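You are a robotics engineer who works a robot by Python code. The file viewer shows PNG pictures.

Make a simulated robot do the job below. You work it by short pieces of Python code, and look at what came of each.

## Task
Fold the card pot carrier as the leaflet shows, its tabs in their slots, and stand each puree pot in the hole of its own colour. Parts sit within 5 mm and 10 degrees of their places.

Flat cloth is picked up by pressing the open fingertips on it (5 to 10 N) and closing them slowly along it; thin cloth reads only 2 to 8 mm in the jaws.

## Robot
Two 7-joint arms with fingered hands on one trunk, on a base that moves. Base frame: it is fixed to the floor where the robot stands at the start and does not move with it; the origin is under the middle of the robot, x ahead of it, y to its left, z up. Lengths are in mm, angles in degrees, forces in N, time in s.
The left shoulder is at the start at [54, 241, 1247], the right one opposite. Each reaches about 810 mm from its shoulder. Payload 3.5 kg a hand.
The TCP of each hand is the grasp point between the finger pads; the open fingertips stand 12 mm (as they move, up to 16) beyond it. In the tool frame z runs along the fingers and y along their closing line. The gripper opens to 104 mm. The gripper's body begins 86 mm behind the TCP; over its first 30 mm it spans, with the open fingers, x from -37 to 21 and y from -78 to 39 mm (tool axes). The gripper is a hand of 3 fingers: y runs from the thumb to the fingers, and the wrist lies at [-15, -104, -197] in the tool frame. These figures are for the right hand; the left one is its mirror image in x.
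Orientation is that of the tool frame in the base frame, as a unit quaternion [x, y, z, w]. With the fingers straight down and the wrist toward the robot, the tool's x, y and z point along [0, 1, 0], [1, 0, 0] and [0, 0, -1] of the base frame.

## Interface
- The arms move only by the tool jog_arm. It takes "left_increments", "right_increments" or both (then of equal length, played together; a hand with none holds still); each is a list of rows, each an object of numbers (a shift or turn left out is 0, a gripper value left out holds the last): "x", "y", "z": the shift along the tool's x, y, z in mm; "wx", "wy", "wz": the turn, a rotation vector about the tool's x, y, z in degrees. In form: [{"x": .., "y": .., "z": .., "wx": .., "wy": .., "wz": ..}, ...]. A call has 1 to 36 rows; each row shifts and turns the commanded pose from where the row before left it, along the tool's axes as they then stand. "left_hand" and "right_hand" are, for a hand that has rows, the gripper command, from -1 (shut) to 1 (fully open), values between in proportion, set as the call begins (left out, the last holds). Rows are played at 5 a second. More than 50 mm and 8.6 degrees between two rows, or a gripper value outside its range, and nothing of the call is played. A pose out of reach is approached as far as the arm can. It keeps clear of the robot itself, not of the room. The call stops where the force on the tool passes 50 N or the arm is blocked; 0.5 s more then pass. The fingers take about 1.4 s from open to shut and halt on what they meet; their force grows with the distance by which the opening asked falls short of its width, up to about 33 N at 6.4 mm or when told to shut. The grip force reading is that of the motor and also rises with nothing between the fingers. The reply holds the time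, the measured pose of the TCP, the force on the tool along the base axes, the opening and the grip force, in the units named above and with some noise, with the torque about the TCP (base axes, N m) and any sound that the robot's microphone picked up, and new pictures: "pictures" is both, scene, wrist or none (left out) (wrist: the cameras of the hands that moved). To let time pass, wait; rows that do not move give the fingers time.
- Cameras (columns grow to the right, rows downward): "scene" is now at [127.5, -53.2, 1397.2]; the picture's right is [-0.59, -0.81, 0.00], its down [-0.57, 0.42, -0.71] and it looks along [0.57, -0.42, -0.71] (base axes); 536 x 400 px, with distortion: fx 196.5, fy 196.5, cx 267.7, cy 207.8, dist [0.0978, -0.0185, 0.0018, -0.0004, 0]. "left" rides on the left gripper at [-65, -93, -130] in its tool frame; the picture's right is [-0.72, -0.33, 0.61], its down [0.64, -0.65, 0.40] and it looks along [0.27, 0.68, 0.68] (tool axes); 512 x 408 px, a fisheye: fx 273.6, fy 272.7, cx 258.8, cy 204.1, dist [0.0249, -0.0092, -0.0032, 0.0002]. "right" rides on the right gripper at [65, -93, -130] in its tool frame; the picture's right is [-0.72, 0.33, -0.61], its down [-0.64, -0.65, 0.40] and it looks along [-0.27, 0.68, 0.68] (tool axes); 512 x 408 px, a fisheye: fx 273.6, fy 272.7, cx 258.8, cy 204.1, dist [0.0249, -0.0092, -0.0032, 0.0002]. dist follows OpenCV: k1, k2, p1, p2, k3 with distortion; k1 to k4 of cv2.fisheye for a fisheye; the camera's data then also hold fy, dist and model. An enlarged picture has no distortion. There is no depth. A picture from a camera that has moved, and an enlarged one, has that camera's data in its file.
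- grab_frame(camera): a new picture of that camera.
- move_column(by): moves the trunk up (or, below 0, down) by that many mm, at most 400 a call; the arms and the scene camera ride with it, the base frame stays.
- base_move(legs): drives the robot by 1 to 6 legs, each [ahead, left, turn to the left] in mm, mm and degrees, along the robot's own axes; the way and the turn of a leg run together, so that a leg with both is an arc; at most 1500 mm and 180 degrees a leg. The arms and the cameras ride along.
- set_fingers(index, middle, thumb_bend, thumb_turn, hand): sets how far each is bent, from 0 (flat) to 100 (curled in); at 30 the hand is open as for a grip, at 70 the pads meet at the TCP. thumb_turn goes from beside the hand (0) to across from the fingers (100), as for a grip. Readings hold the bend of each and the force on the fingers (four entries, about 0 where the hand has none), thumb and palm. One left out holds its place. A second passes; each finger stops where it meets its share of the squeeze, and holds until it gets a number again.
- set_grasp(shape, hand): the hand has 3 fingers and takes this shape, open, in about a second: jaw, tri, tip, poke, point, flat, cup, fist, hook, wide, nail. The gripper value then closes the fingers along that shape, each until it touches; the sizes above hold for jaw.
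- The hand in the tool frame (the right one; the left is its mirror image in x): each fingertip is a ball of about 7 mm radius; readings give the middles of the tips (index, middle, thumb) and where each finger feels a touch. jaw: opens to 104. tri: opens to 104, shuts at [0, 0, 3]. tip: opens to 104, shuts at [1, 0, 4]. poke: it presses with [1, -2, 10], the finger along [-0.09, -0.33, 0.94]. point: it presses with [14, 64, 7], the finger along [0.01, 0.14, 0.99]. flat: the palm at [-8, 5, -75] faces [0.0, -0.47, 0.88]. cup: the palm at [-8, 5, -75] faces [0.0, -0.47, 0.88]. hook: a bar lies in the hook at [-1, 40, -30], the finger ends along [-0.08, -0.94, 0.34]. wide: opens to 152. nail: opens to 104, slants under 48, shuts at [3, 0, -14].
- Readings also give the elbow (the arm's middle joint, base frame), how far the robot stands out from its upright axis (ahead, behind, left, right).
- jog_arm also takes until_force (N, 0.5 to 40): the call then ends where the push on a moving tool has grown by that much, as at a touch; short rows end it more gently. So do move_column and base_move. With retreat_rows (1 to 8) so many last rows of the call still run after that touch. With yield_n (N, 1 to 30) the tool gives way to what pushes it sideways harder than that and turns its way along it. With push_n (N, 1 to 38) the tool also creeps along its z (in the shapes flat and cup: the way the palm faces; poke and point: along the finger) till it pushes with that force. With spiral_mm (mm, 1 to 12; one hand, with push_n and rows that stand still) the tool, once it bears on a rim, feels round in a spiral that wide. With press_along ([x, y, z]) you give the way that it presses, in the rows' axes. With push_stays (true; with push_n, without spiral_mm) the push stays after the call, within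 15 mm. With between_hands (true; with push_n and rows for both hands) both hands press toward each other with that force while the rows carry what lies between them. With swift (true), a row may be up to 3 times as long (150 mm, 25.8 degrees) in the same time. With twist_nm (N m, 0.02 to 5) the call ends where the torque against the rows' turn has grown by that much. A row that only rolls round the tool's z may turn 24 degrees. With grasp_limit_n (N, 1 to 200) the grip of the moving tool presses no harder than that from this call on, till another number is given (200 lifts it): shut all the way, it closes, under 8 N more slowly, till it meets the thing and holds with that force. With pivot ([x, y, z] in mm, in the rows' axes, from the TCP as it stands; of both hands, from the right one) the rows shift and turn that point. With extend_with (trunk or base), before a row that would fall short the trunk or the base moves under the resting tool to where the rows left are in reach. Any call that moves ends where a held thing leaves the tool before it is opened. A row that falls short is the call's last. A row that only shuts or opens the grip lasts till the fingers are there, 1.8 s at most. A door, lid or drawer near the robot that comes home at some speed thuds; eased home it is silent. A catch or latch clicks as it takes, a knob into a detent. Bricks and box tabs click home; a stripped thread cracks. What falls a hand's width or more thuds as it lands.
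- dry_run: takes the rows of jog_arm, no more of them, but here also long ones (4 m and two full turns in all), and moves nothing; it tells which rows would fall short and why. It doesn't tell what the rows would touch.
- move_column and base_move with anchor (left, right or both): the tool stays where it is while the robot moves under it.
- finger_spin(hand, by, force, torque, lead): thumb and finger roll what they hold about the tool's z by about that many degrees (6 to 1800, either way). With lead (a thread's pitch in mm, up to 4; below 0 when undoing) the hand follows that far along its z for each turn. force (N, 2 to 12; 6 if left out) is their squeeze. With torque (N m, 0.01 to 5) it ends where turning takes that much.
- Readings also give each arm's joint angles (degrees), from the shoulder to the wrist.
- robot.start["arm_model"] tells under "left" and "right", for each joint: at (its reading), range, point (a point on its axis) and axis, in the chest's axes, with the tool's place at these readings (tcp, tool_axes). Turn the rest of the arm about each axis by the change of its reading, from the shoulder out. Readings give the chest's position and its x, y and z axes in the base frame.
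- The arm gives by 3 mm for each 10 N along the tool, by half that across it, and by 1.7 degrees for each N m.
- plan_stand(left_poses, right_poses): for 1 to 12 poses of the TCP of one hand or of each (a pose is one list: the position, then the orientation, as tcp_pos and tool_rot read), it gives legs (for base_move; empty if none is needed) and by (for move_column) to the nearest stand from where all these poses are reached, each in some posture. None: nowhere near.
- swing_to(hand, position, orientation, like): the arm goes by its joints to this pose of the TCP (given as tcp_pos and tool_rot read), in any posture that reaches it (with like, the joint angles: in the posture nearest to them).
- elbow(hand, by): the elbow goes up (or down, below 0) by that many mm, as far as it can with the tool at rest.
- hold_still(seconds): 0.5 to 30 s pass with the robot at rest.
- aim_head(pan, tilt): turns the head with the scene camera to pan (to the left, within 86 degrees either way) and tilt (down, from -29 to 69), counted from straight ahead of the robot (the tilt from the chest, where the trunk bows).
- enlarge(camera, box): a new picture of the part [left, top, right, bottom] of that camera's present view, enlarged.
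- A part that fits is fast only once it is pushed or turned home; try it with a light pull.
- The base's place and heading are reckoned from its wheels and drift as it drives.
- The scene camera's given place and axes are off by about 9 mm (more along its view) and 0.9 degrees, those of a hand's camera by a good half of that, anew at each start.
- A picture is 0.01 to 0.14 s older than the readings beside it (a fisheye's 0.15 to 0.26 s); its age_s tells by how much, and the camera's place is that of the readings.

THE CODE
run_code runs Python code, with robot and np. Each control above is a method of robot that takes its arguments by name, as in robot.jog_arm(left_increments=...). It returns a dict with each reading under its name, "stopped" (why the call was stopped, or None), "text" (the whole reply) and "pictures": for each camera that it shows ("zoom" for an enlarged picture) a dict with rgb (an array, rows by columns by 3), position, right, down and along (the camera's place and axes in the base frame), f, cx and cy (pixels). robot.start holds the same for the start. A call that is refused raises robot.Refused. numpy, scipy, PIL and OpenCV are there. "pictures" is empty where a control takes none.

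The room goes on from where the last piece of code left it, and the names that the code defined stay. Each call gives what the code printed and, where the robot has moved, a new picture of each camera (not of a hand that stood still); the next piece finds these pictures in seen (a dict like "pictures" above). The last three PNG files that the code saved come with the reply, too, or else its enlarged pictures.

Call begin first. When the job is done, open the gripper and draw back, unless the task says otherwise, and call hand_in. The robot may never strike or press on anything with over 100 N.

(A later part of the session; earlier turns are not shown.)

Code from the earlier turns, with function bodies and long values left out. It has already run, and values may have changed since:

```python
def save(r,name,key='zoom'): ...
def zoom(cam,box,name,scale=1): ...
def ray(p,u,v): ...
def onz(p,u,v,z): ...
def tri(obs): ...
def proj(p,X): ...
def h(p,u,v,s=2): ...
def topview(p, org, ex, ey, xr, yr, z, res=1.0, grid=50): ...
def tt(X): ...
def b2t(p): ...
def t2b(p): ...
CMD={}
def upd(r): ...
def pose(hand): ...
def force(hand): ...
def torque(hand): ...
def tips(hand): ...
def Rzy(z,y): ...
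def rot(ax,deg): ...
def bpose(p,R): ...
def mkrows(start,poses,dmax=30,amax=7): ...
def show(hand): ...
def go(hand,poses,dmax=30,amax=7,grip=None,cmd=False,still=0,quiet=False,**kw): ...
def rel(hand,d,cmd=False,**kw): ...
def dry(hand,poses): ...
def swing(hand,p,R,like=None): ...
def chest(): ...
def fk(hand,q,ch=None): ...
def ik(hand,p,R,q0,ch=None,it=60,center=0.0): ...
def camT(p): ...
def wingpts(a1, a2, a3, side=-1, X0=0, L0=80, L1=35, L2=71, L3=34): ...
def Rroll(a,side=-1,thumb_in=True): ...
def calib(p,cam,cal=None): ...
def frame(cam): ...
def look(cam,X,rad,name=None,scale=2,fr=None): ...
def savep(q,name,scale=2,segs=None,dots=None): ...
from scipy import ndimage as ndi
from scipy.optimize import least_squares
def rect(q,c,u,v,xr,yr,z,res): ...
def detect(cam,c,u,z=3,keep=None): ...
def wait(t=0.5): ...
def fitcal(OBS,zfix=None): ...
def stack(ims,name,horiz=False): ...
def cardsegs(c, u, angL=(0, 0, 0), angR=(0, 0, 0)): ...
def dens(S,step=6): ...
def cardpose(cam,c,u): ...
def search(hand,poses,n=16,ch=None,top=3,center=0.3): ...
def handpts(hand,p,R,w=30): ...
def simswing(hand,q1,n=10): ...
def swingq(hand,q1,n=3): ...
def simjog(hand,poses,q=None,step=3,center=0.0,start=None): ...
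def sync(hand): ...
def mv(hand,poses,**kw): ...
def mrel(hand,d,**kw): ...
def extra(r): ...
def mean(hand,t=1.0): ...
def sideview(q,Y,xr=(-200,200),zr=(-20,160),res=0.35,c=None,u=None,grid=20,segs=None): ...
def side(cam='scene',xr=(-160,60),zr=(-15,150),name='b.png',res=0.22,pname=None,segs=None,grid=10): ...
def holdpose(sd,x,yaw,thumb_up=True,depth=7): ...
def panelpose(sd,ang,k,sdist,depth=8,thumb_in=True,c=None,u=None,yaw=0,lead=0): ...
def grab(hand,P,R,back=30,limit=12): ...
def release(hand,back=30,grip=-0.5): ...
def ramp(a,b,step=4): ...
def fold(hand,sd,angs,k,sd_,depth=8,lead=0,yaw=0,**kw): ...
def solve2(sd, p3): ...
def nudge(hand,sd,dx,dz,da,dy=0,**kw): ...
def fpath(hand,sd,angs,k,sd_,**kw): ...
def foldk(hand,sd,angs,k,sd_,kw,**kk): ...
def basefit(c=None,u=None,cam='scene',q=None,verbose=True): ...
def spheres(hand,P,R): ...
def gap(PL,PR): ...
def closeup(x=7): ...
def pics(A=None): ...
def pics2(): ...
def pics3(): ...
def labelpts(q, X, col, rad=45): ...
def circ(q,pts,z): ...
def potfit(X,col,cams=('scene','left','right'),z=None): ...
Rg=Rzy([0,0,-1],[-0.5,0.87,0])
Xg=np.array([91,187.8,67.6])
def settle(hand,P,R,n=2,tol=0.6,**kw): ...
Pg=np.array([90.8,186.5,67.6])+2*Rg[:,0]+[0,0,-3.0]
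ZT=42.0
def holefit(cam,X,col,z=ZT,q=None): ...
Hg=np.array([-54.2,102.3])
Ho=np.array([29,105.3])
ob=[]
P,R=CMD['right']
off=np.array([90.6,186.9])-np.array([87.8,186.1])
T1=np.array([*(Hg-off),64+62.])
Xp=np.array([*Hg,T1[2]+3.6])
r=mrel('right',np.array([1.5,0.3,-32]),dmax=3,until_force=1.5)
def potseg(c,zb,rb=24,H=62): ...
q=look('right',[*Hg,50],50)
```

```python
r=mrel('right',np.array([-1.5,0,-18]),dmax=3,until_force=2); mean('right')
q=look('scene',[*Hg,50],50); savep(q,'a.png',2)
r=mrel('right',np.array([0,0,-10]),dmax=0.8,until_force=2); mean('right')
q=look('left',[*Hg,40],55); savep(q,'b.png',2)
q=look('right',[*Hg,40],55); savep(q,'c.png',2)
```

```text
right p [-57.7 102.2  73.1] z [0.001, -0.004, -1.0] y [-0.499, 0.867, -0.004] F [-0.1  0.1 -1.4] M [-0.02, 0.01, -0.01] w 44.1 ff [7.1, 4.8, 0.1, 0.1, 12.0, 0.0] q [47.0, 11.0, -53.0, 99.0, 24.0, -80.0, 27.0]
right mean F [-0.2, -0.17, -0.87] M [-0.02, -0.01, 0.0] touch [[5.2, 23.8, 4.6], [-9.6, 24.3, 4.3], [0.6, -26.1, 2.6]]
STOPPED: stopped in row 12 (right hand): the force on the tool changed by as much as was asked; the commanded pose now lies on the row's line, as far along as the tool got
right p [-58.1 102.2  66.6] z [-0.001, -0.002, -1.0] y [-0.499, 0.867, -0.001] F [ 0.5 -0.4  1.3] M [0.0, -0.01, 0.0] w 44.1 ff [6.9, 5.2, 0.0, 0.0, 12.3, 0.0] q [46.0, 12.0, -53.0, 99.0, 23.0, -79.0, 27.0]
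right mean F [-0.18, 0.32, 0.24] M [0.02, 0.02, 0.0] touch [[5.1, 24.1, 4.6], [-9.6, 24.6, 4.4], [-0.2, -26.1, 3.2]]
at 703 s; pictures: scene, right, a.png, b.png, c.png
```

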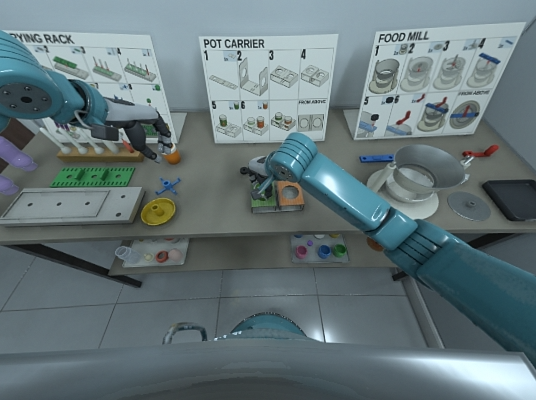

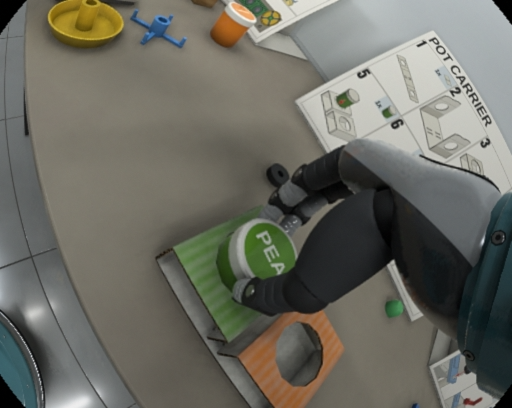

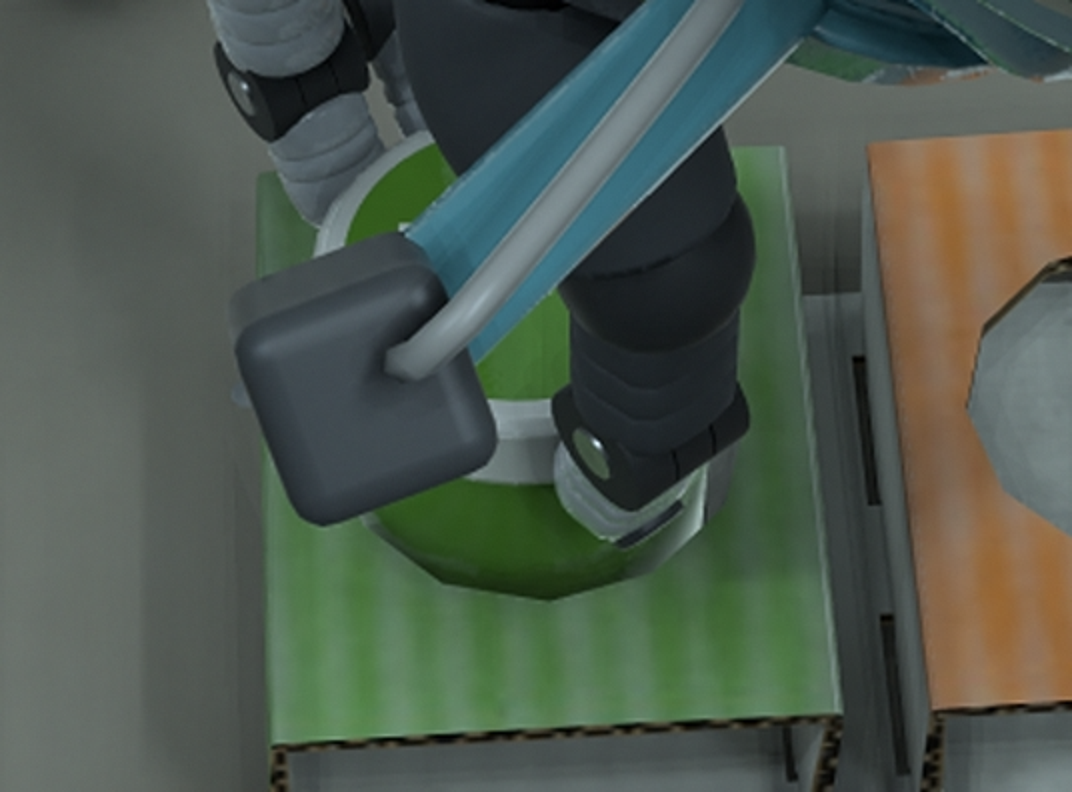

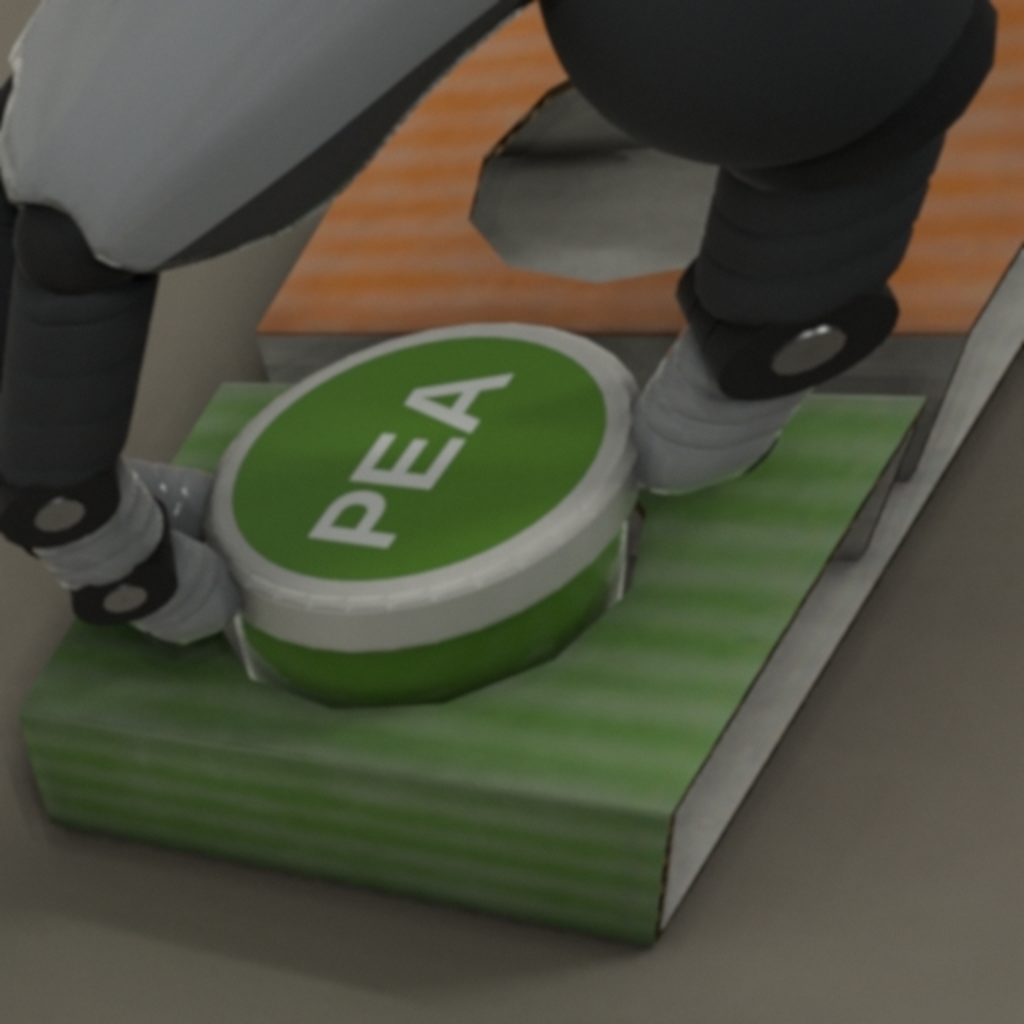

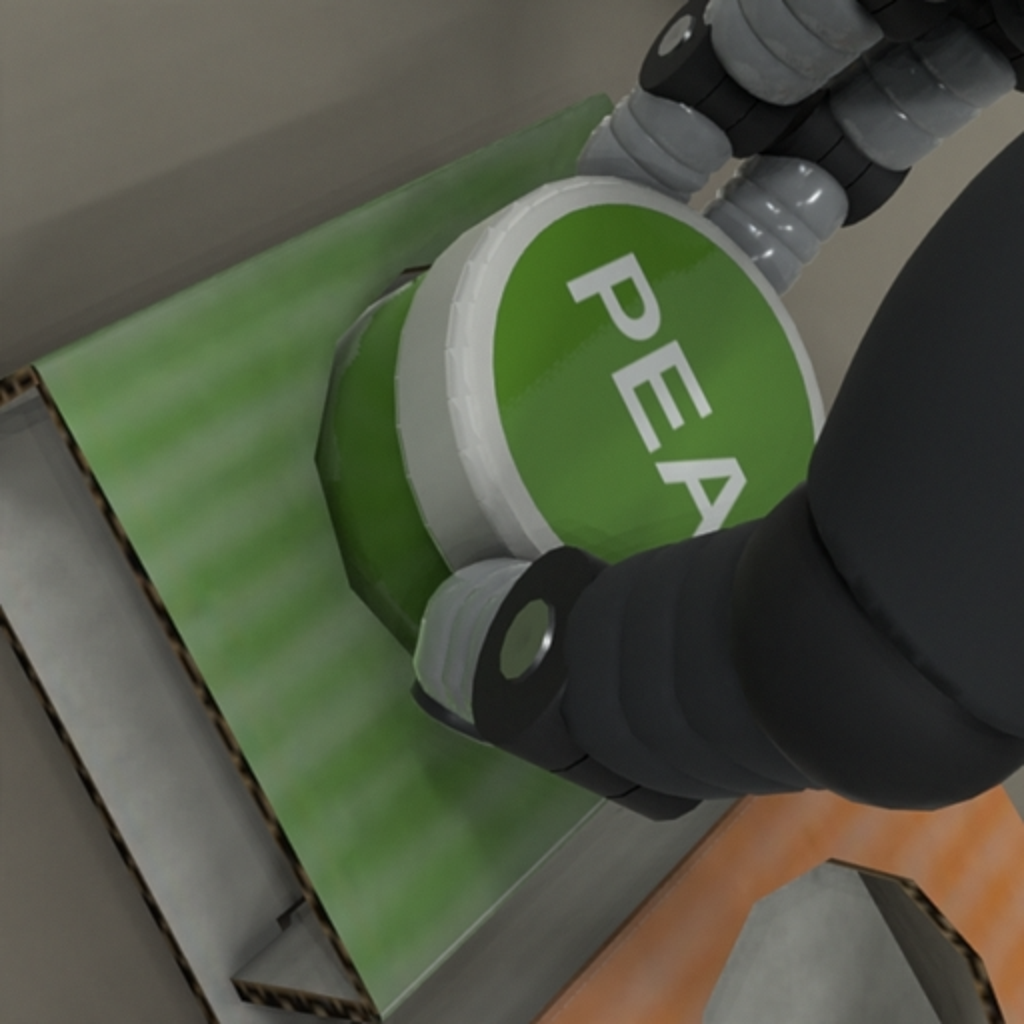

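```python
r=mv('right',[CMD['right']],grip=0.45,still=6); r=mean('right')
if r.get('right_touch') is None:
    r=mrel('right',np.array([0,0,50]),dmax=6,until_force=2)
    path=[(np.array([60,90,170.]),Rg),(np.array([190,90,190.]),Rzy([0,0,-1],[-0.6,0.8,0]))]
    r=dry('right',path)
    if 'every row' in r['text']: r=mv('right',path,dmax=22)
sync('left'); Ro=Rzy([0,0,-1],[0.0,1,0])
path=[(np.array([-390,190,185.]),Rzy([0,0,-1],[0.2,0.98,0]))]
r=dry('left',path); simjog('left',path+[(np.array([-368,285,65.]),Ro)])
q=look('scene',[-400,280,60],200); savep(q,'b.png',2)
q=look('scene',[-10,105,40],100); savep(q,'a.png',2)
q=look('left',[-400,280,60],150); savep(q,'c.png',2)
```

```text
right p [-58.5 101.3  67. ] z [0.001, -0.004, -1.0] y [-0.499, 0.867, -0.004] F [-0.4  0.   0.3] M [0.01, -0.01, 0.0] w 76.3 ff [0.0, 0.1, 0.2, 0.1, 0.1, 0.0] q [46.0, 12.0, -53.0, 99.0, 23.0, -79.0, 27.0]
right mean F [-0.05, 0.17, -0.2] M [-0.01, 0.01, -0.01] touch None
right p [-56.5 102.7 116.5] z [0.001, -0.004, -1.0] y [-0.499, 0.867, -0.004] F [-0.1 -0.7 -0.4] M [-0.02, 0.0, 0.0] w 76.6 ff [0.1, 0.0, 0.0, 0.0, 0.1, 0.0] q [50.0, 11.0, -50.0, 103.0, 26.0, -87.0, 28.0]
every row is in reach
right fingertips at the last pose, as now bent (base frame): [[449.0, -586.0, 1001.0], [453.0, -602.0, 1001.0], [362.0, -612.0, 1001.0]]
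right p [191.8  89.8 191.5] z [-0.004, 0.007, -1.0] y [-0.595, 0.804, 0.008] F [ 0.4 -0.2  0.7] M [-0.02, 0.01, 0.01] w 76.6 ff [0.1, 0.0, 0.1, 0.0, 0.0, 0.0] q [44.0, 46.0, -21.0, 115.0, 63.0, -86.0, 2.0]
every row is in reach
left fingertips at the last pose, as now bent (base frame): [[739.0, -125.0, 997.0], [749.0, -111.0, 997.0], [719.0, -103.0, 998.0]]
0 [-301.6  121.5  196.8] [ 70.  61. -59. 116.  62. -71.  34.] 0.0 [-546.4 -164.   339.3]
3 [-354.7  162.6  189.7] [ 70.  61. -58. 104.  64. -67.  26.] 0.0 [-547.3 -165.1  340.4]
6 [-386.9  203.6  167.9] [ 70.  57. -59.  91.  63. -64.  22.] 0.0 [-534.5 -149.8  332.2]
9 [-377.4  244.3  116.4] [ 69.  48. -61.  78.  56. -59.  25.] 0.0 [-500.4 -120.2  309.7]
12 [-368.  285.   65.] [ 69.  37. -63.  59.  51. -52.  25.] 0.0 [-451.5  -89.2  291.5]
at 712 s; pictures: scene, right, b.png, a.png, c.png
```

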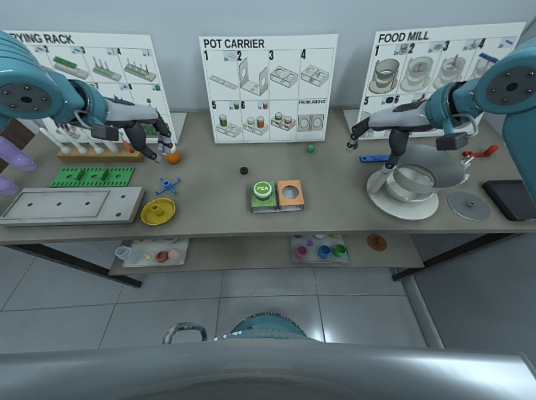

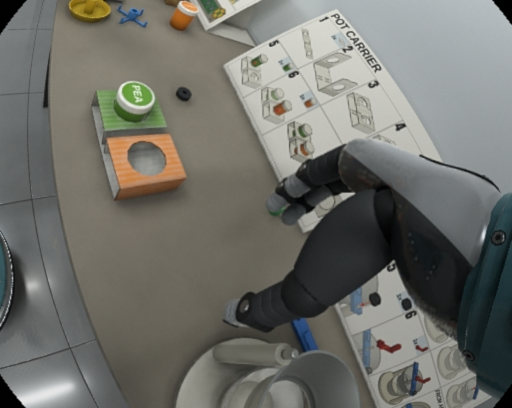

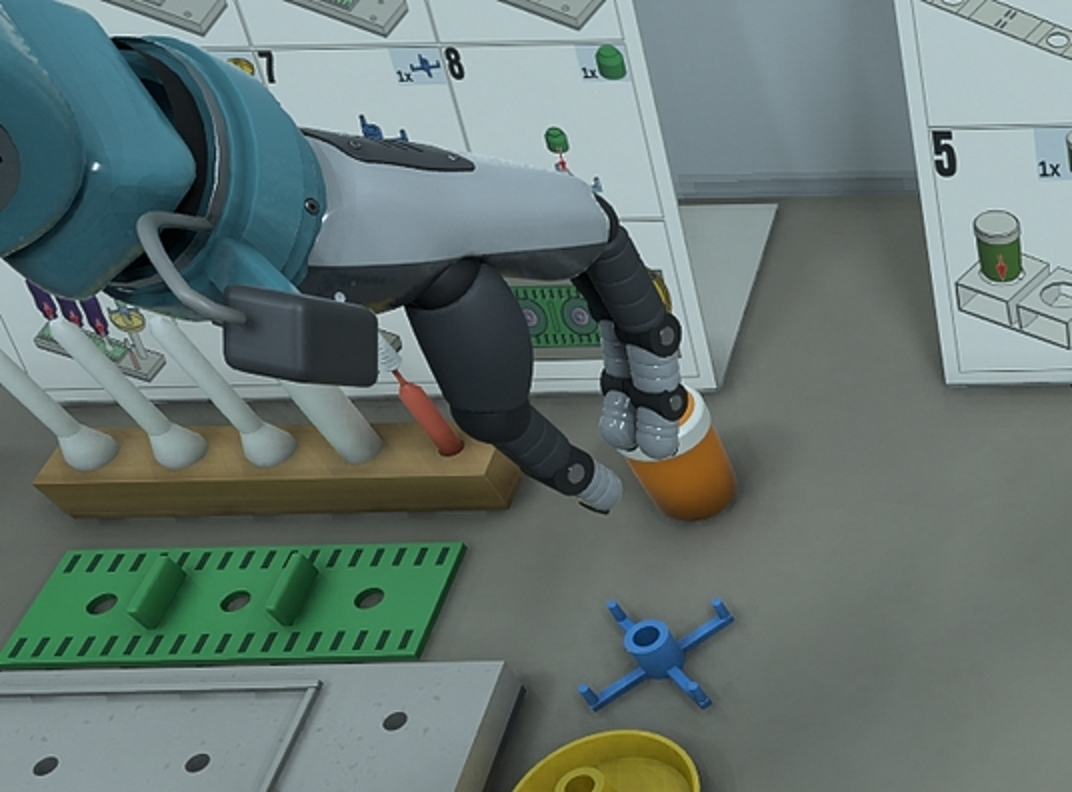

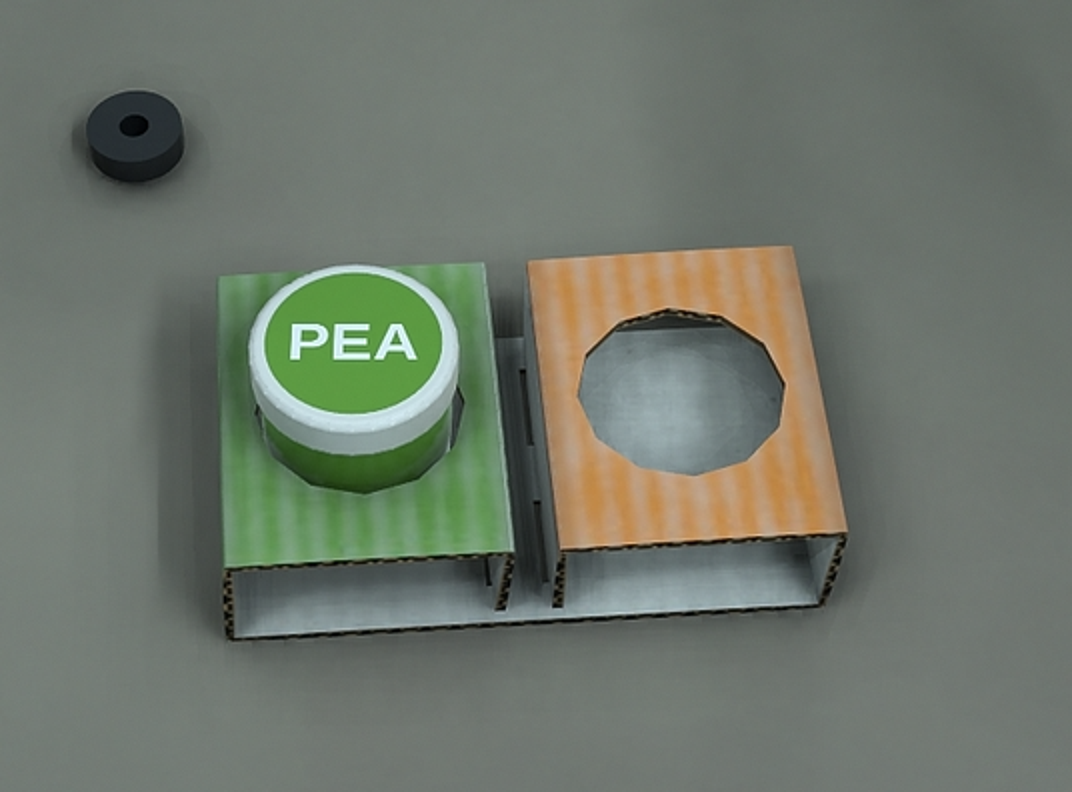

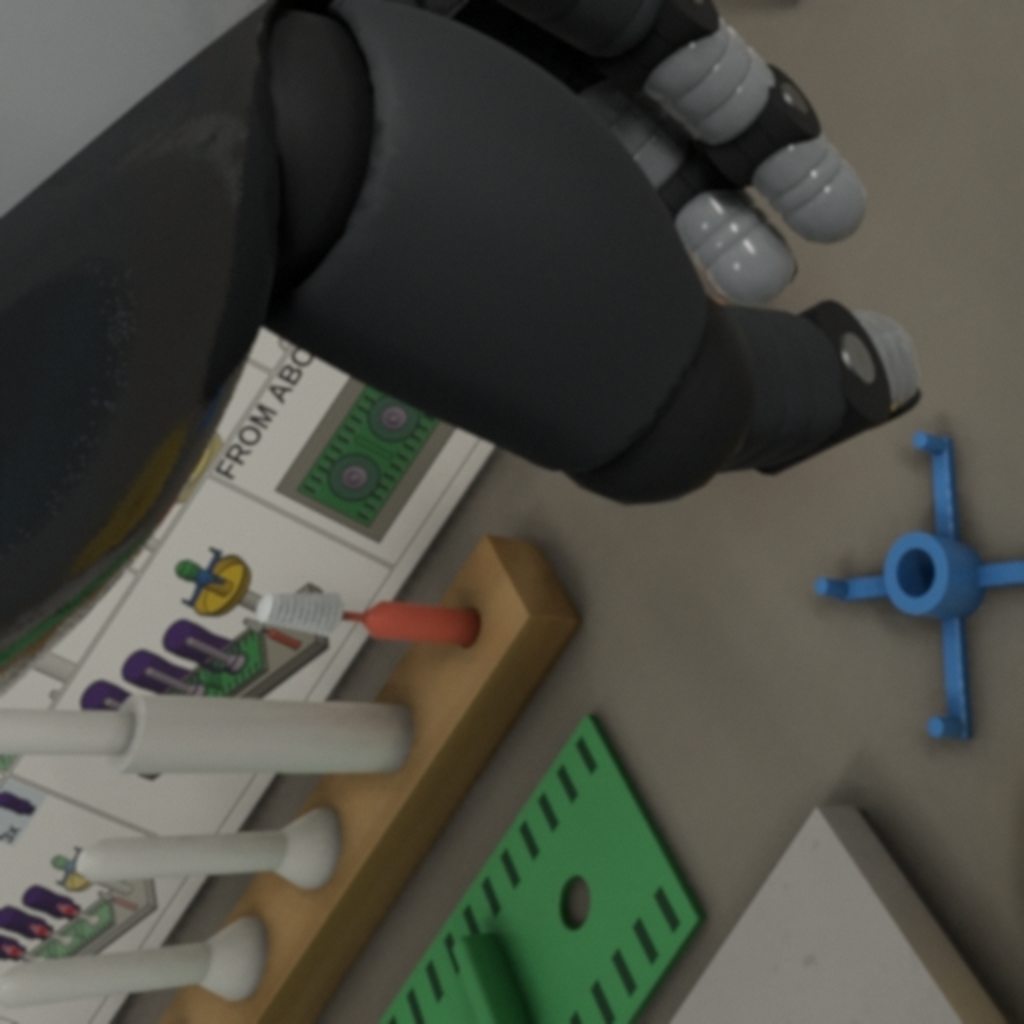

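```python
Ro=Rzy([0,0,-1],[0.5,0.87,0])
path=[(np.array([-385,235,170.]),Ro)]
r=dry('left',path+[(np.array([-368,285,65.]),Ro)])
if 'every row' in r['text']: r=mv('left',path,dmax=20,grip=0.62); sync('left')
try: obs=potfit([-368,283,67.6],'o',cams=('scene','left','right'))
except Exception as e: print(e)
q=look('left',[-368,283,60],130); savep(q,'b.png',2)
```

```text
every row is in reach
left fingertips at the last pose, as now bent (base frame): [[813.0, -184.0, 877.0], [827.0, -174.0, 877.0], [800.0, -157.0, 878.0]]
left p [-384.9  232.2  171. ] z [-0.003, -0.003, -1.0] y [0.497, 0.868, -0.004] F [-0.2  0.   0.6] M [-0.03, -0.0, 0.01] w 84.0 ff [0.0, 0.0, 0.1, 0.1, 0.0, 0.0] q [73.0, 50.0, -56.0, 73.0, 79.0, -64.0, -13.0]
scene [-367.4  281.9   21.4] 0.17
left [-368.7  284.1   21.6] 0.08
right [-372.   285.2   21.8] 0.15
(array([-368.3,  283.1,   68.3]), [1.4, 0.6, 0.9])
at 715 s; pictures: scene, left, a.png, b.png
```

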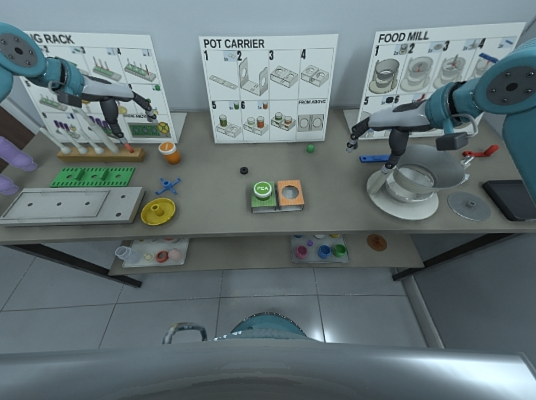

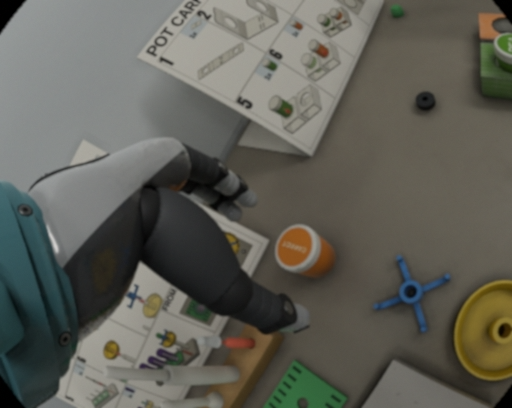

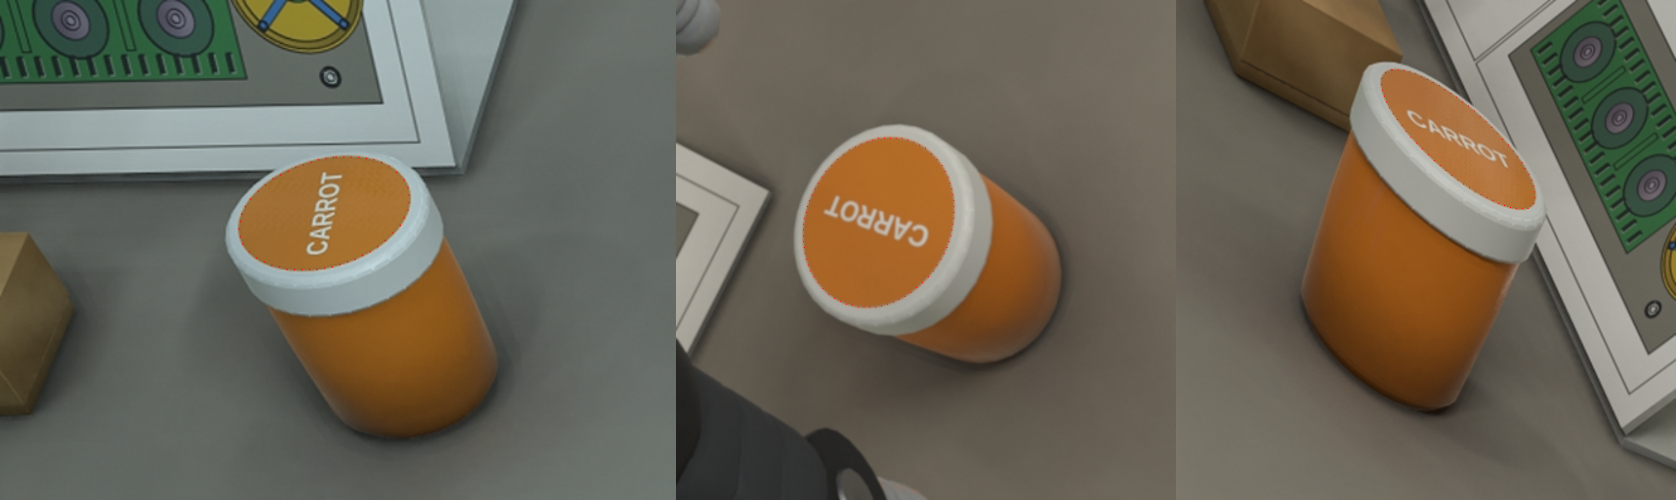

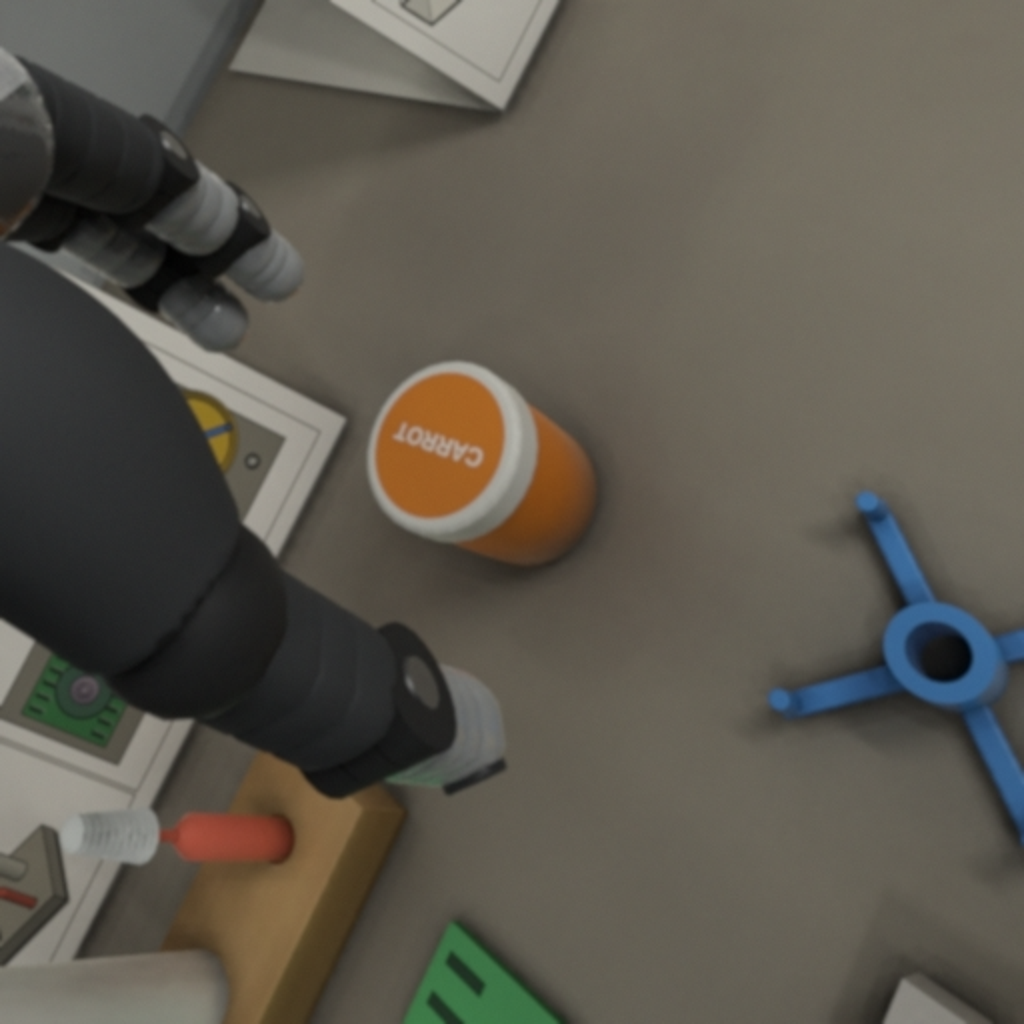

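```python
Xo=np.array([-368.4,283.6,67.8]); Po=Xo-2*Ro[:,0]+[0,0,-3.2]
r=mv('left',[(Po+[0,0,65],Ro),(Po+[0,0,28],Ro)],dmax=12); wait(1.0); show('left')
try: obs=potfit(Xo,'o',cams=('scene','left','right'))
except Exception as e: print(e)
q=look('left',Xo,110); savep(q,'b.png',2,dots=[Xo])
```

```text
left p [-367.4  284.3   91.4] z [0.003, -0.003, -1.0] y [0.501, 0.866, -0.001] F [ 0.4 -0.   0.7] M [0.03, 0.01, 0.01] w 84.0 ff [0.0, 0.1, 0.0, 0.0, 0.1, 0.1] q [72.0, 34.0, -56.0, 46.0, 79.0, -56.0, -28.0]
left p [-367.2  284.1   91.5] z [0.003, -0.003, -1.0] y [0.501, 0.866, -0.001] F [ 0.3 -0.7  0.3] M [0.02, -0.01, 0.0] w 84.0 ff [0.0, 0.1, 0.0, 0.0, 0.0, 0.1] q [72.0, 34.0, -56.0, 46.0, 79.0, -56.0, -28.0]
scene [-367.3  281.9   21.3] 0.18
left [-369.3  284.    21.5] 0.21
right [-371.3  284.9   21.7] 0.11
(array([-368.7,  283.4,   68. ]), [1.4, 0.7, 0.9])
at 718 s; pictures: scene, left, a.png, b.png
```

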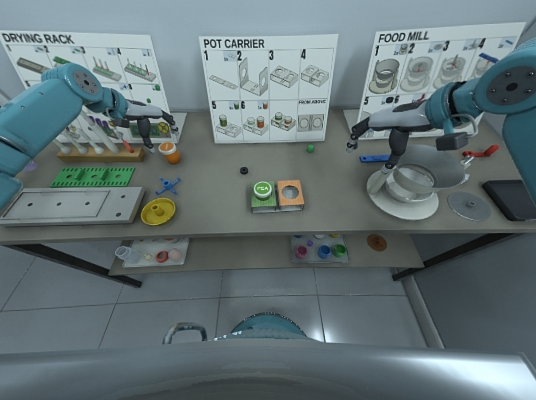

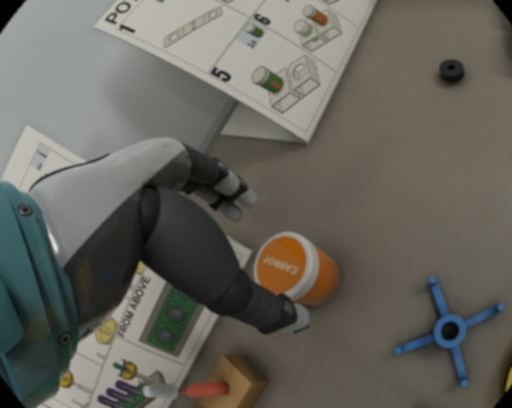

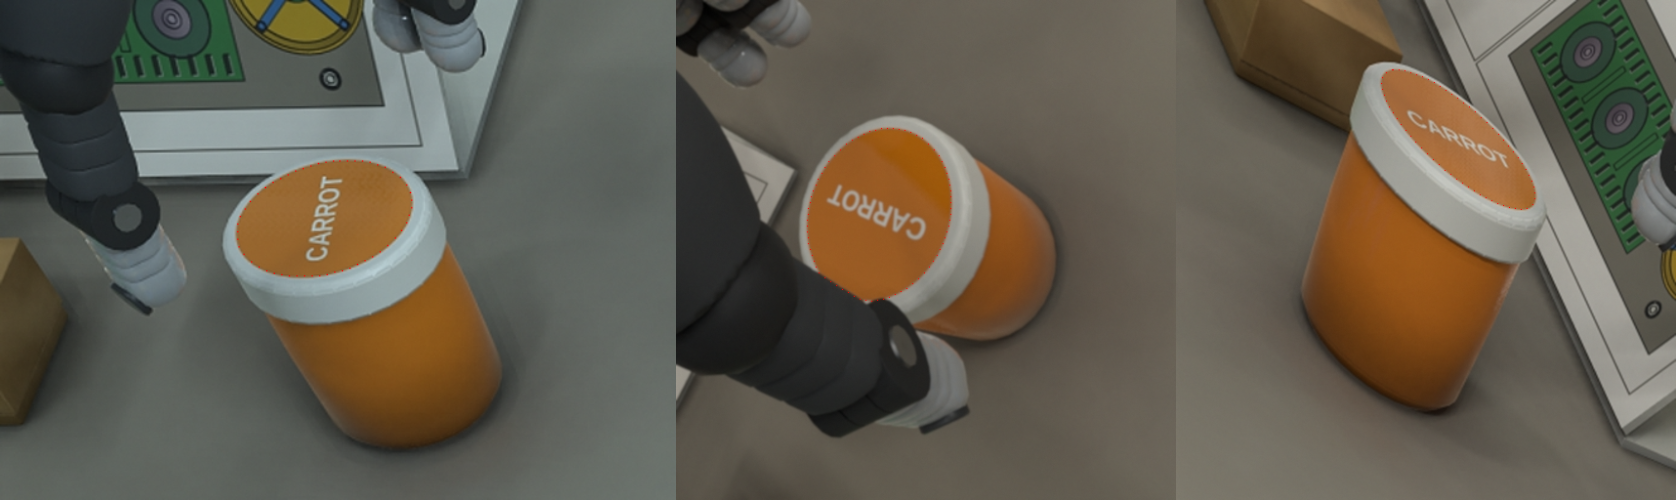

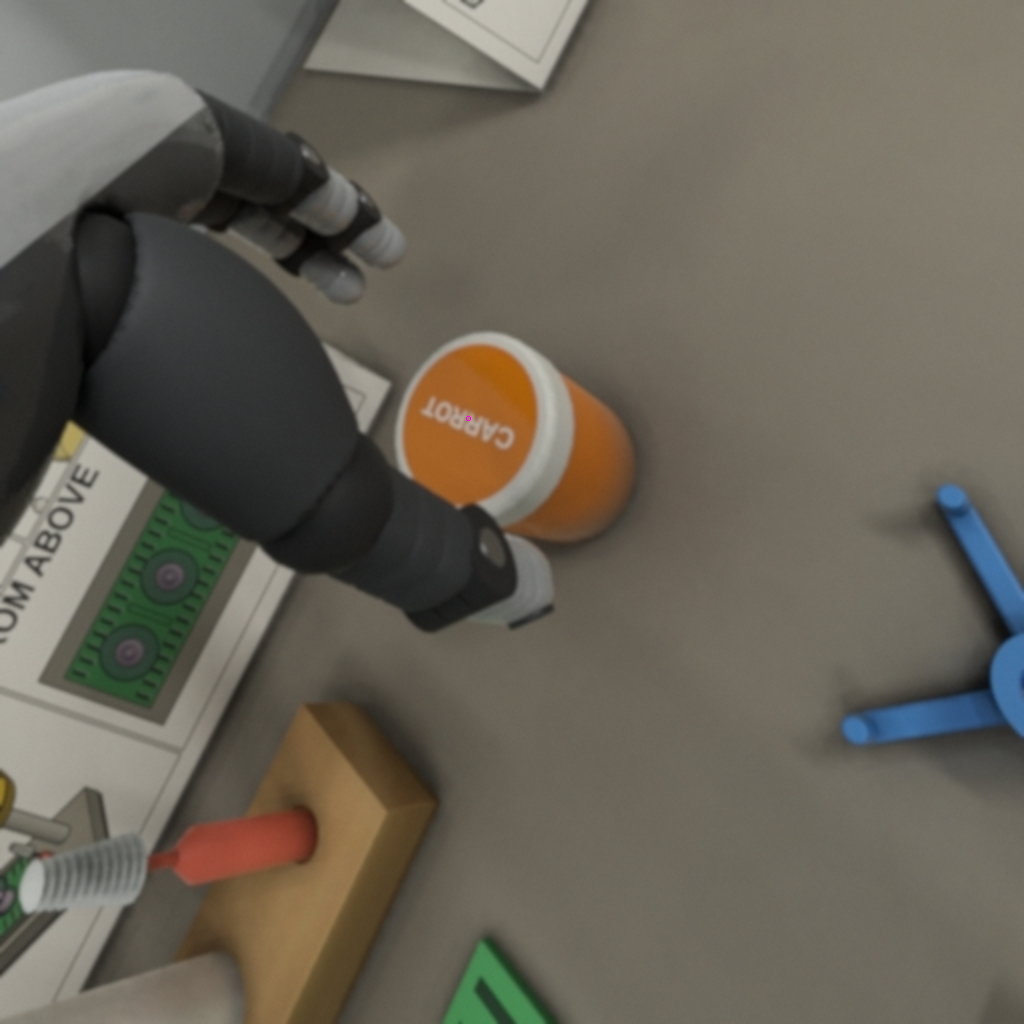

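```python
Xo=np.array([-369.0,283.8,67.8]); Po=Xo-2*Ro[:,0]+[0,0,-3.4]
r=mv('left',[(Po+[0,0,0.5],Ro)],dmax=5,until_force=3,grip=0.42)
settle('left',Po,Ro,n=1)
obs=potfit(Xo,'o',cams=('scene','left'))
r=mv('left',[CMD['left']],grip=0.12,still=3,quiet=True)
r=mv('left',[CMD['left']],grip=-1,grasp_limit_n=12,still=6); mean('left'); print(tips('left'))
q=look('scene',Xo-[0,0,15],60); savep(q,'b.png',2)
q=look('right',Xo-[0,0,15],60); savep(q,'c.png',2)
```

```text
left p [-365.6  285.4   65.2] z [0.003, -0.003, -1.0] y [0.501, 0.866, -0.001] F [ 0.9  0.4 -0.7] M [0.02, -0.01, -0.01] w 74.1 ff [0.1, 0.1, 0.1, 0.1, 0.0, 0.0] q [70.0, 32.0, -55.0, 42.0, 79.0, -53.0, -32.0]
left p [-370.2  283.5   64.7] z [0.003, -0.003, -1.0] y [0.501, 0.866, -0.001] F [ 0.2 -0.2  0.6] M [-0.0, -0.02, 0.0] w 74.1 ff [0.0, 0.0, 0.1, 0.1, 0.0, 0.0] q [70.0, 33.0, -55.0, 42.0, 79.0, -53.0, -31.0]
scene [-367.3  281.9   21.3] 0.15
left [-369.   283.7   21.1] 1.4
(array([-369.3,  285.7,   65.1]), [0.4, 0.4])
left p [-370.   283.6   64.7] z [0.003, -0.003, -1.0] y [0.501, 0.866, -0.001] F [ 0.5 -0.1 -1.6] M [0.07, -0.0, 0.01] w 43.6 ff [7.1, 4.7, 0.0, 0.1, 11.1, 0.1] q [70.0, 33.0, -55.0, 43.0, 79.0, -53.0, -31.0]
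left mean F [0.05, -0.02, -0.11] M [0.0, -0.03, -0.01] touch [[-4.2, 24.6, 4.1], [9.2, 25.0, 3.1], [0.8, -25.4, 2.8]]
[[-351.   305.1   61.1]
 [-364.7  314.9   60.9]
 [-385.4  255.8   61.6]]
at 726 s; pictures: scene, left, a.png, b.png, c.png
```

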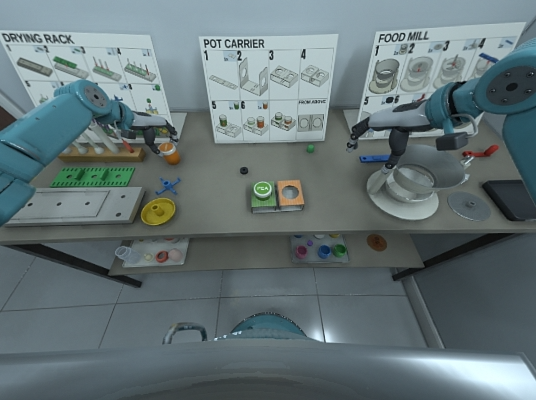

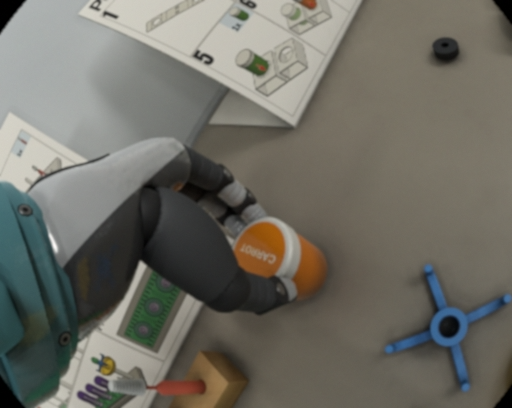

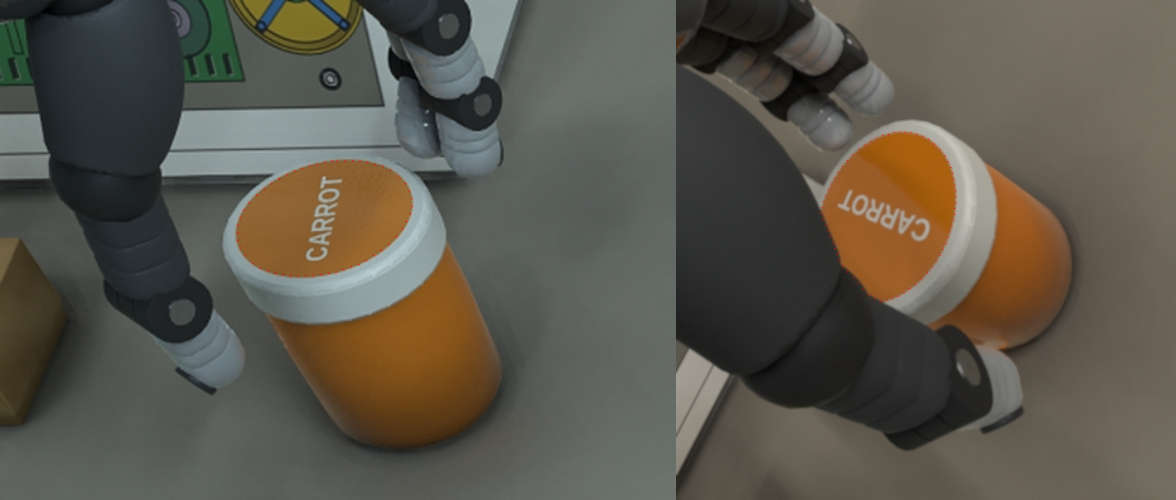

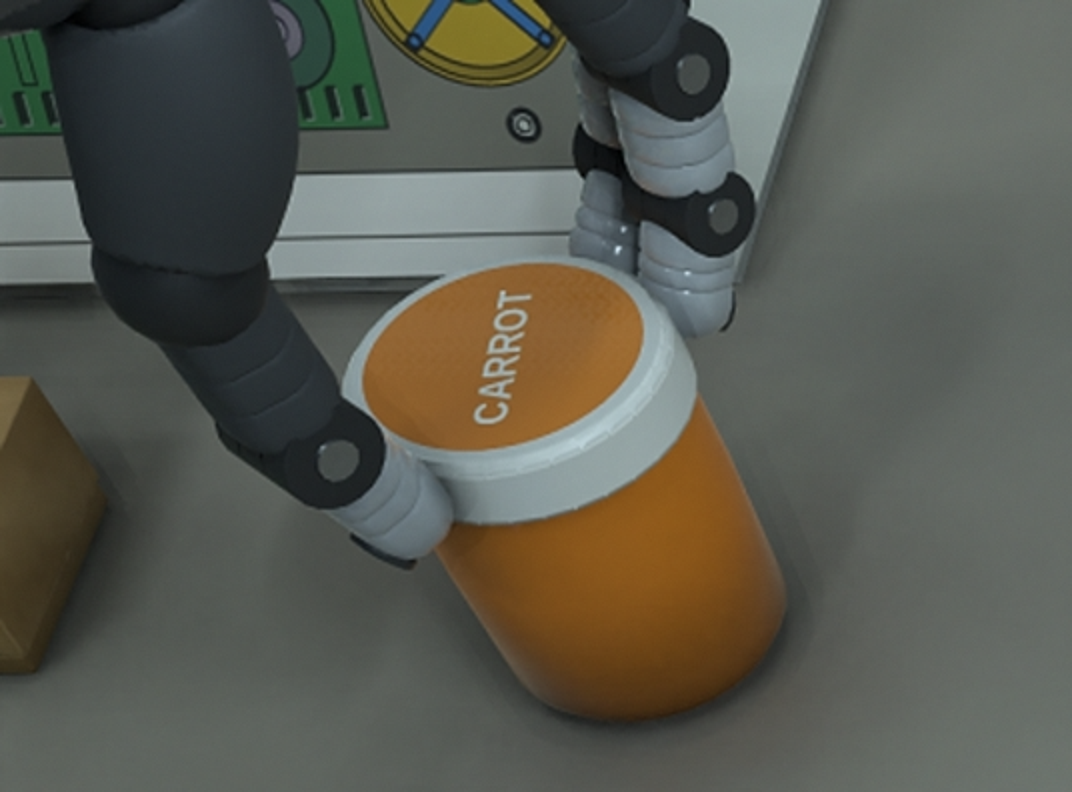

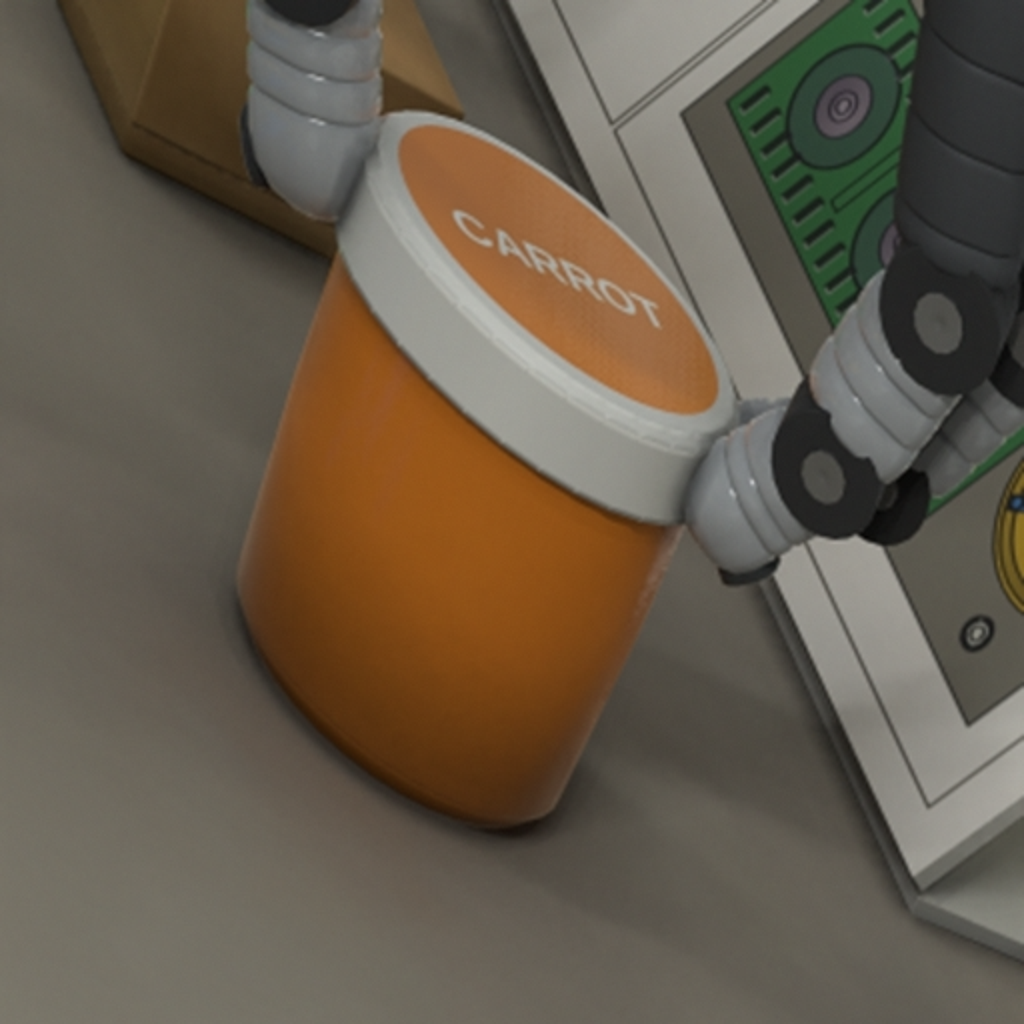

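```python
ob=[]
for cam in ('scene','right'):
    c,q=holefit(cam,Ho,'o'); ob.append((q,*proj(q,[*c,ZT])[0]))
print(tri(ob))
P,R=CMD['left']
T2=np.array([*(Ho-2.3*Ro[:2,0]),125.])
path=[(P+[0,-5,100],R),(np.array([-200,190,165.]),R),(T2+[0,0,40],R),(T2,R)]
r=dry('left',path+[(T2-[0,0,60],R)]); print([gap(x,pose('right'))[0] for x in path])
if 'every row' in r['text']:
    r=mv('left',[(P+[0,0,12],R)],dmax=3,quiet=True); mean('left')
    r=mv('left',path[:1],dmax=12,quiet=True); r=mv('left',path[1:3],dmax=18,quiet=True); r=mv('left',path[3:],dmax=8,until_force=2); settle('left',T2,R,n=1)
Xp=np.array([*Ho,T2[2]+3.2])
try: obs=potfit(Xp,'o',cams=('scene','right'))
except Exception as e: print(e)
q=look('scene',[*Ho,70],90); savep(q,'b.png',2)
q=look('right',[*Ho,70],90); savep(q,'c.png',2)
```

```text
scene hole [ 28.5 104.7] r 26.3 n 90 sd 0.35
right hole [ 28.8 106.3] r 25.9 n 90 sd 0.31
(array([ 28.6, 106. ,  41.1]), [0.6, 0.6])
every row is in reach
left fingertips at the last pose, as now bent (base frame): [[495.0, -490.0, 875.0], [509.0, -481.0, 875.0], [465.0, -439.0, 876.0]]
[491, 323, 89, 92]
left mean F [-0.23, -0.08, -0.74] M [-0.03, -0.01, -0.02] touch [[-4.0, 23.8, 3.6], [8.9, 25.4, 3.8], [-0.8, -26.4, 3.0]]
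left p [ 30.1 105.  125.7] z [0.001, -0.001, -1.0] y [0.501, 0.866, -0.001] F [ 0.7  0.4 -0.7] M [-0.03, 0.02, 0.02] w 43.5 ff [7.2, 4.7, 0.0, 0.0, 11.4, 0.0] q [72.0, 7.0, -76.0, 92.0, 37.0, -77.0, 51.0]
left p [ 31.5 103.9 124.4] z [0.001, -0.001, -1.0] y [0.501, 0.866, -0.001] F [-0.5  0.6 -0.9] M [-0.01, -0.03, -0.01] w 43.5 ff [7.1, 4.8, 0.0, 0.0, 11.4, 0.1] q [72.0, 7.0, -76.0, 92.0, 37.0, -77.0, 52.0]
scene [37.7 99.1 14. ] 3.54
right [ 30.  104.4  21.3] 0.22
(array([ 36.5,  97.3, 133.9]), [2.4, 2.4])
at 739 s; pictures: scene, left, a.png, b.png, c.png
```

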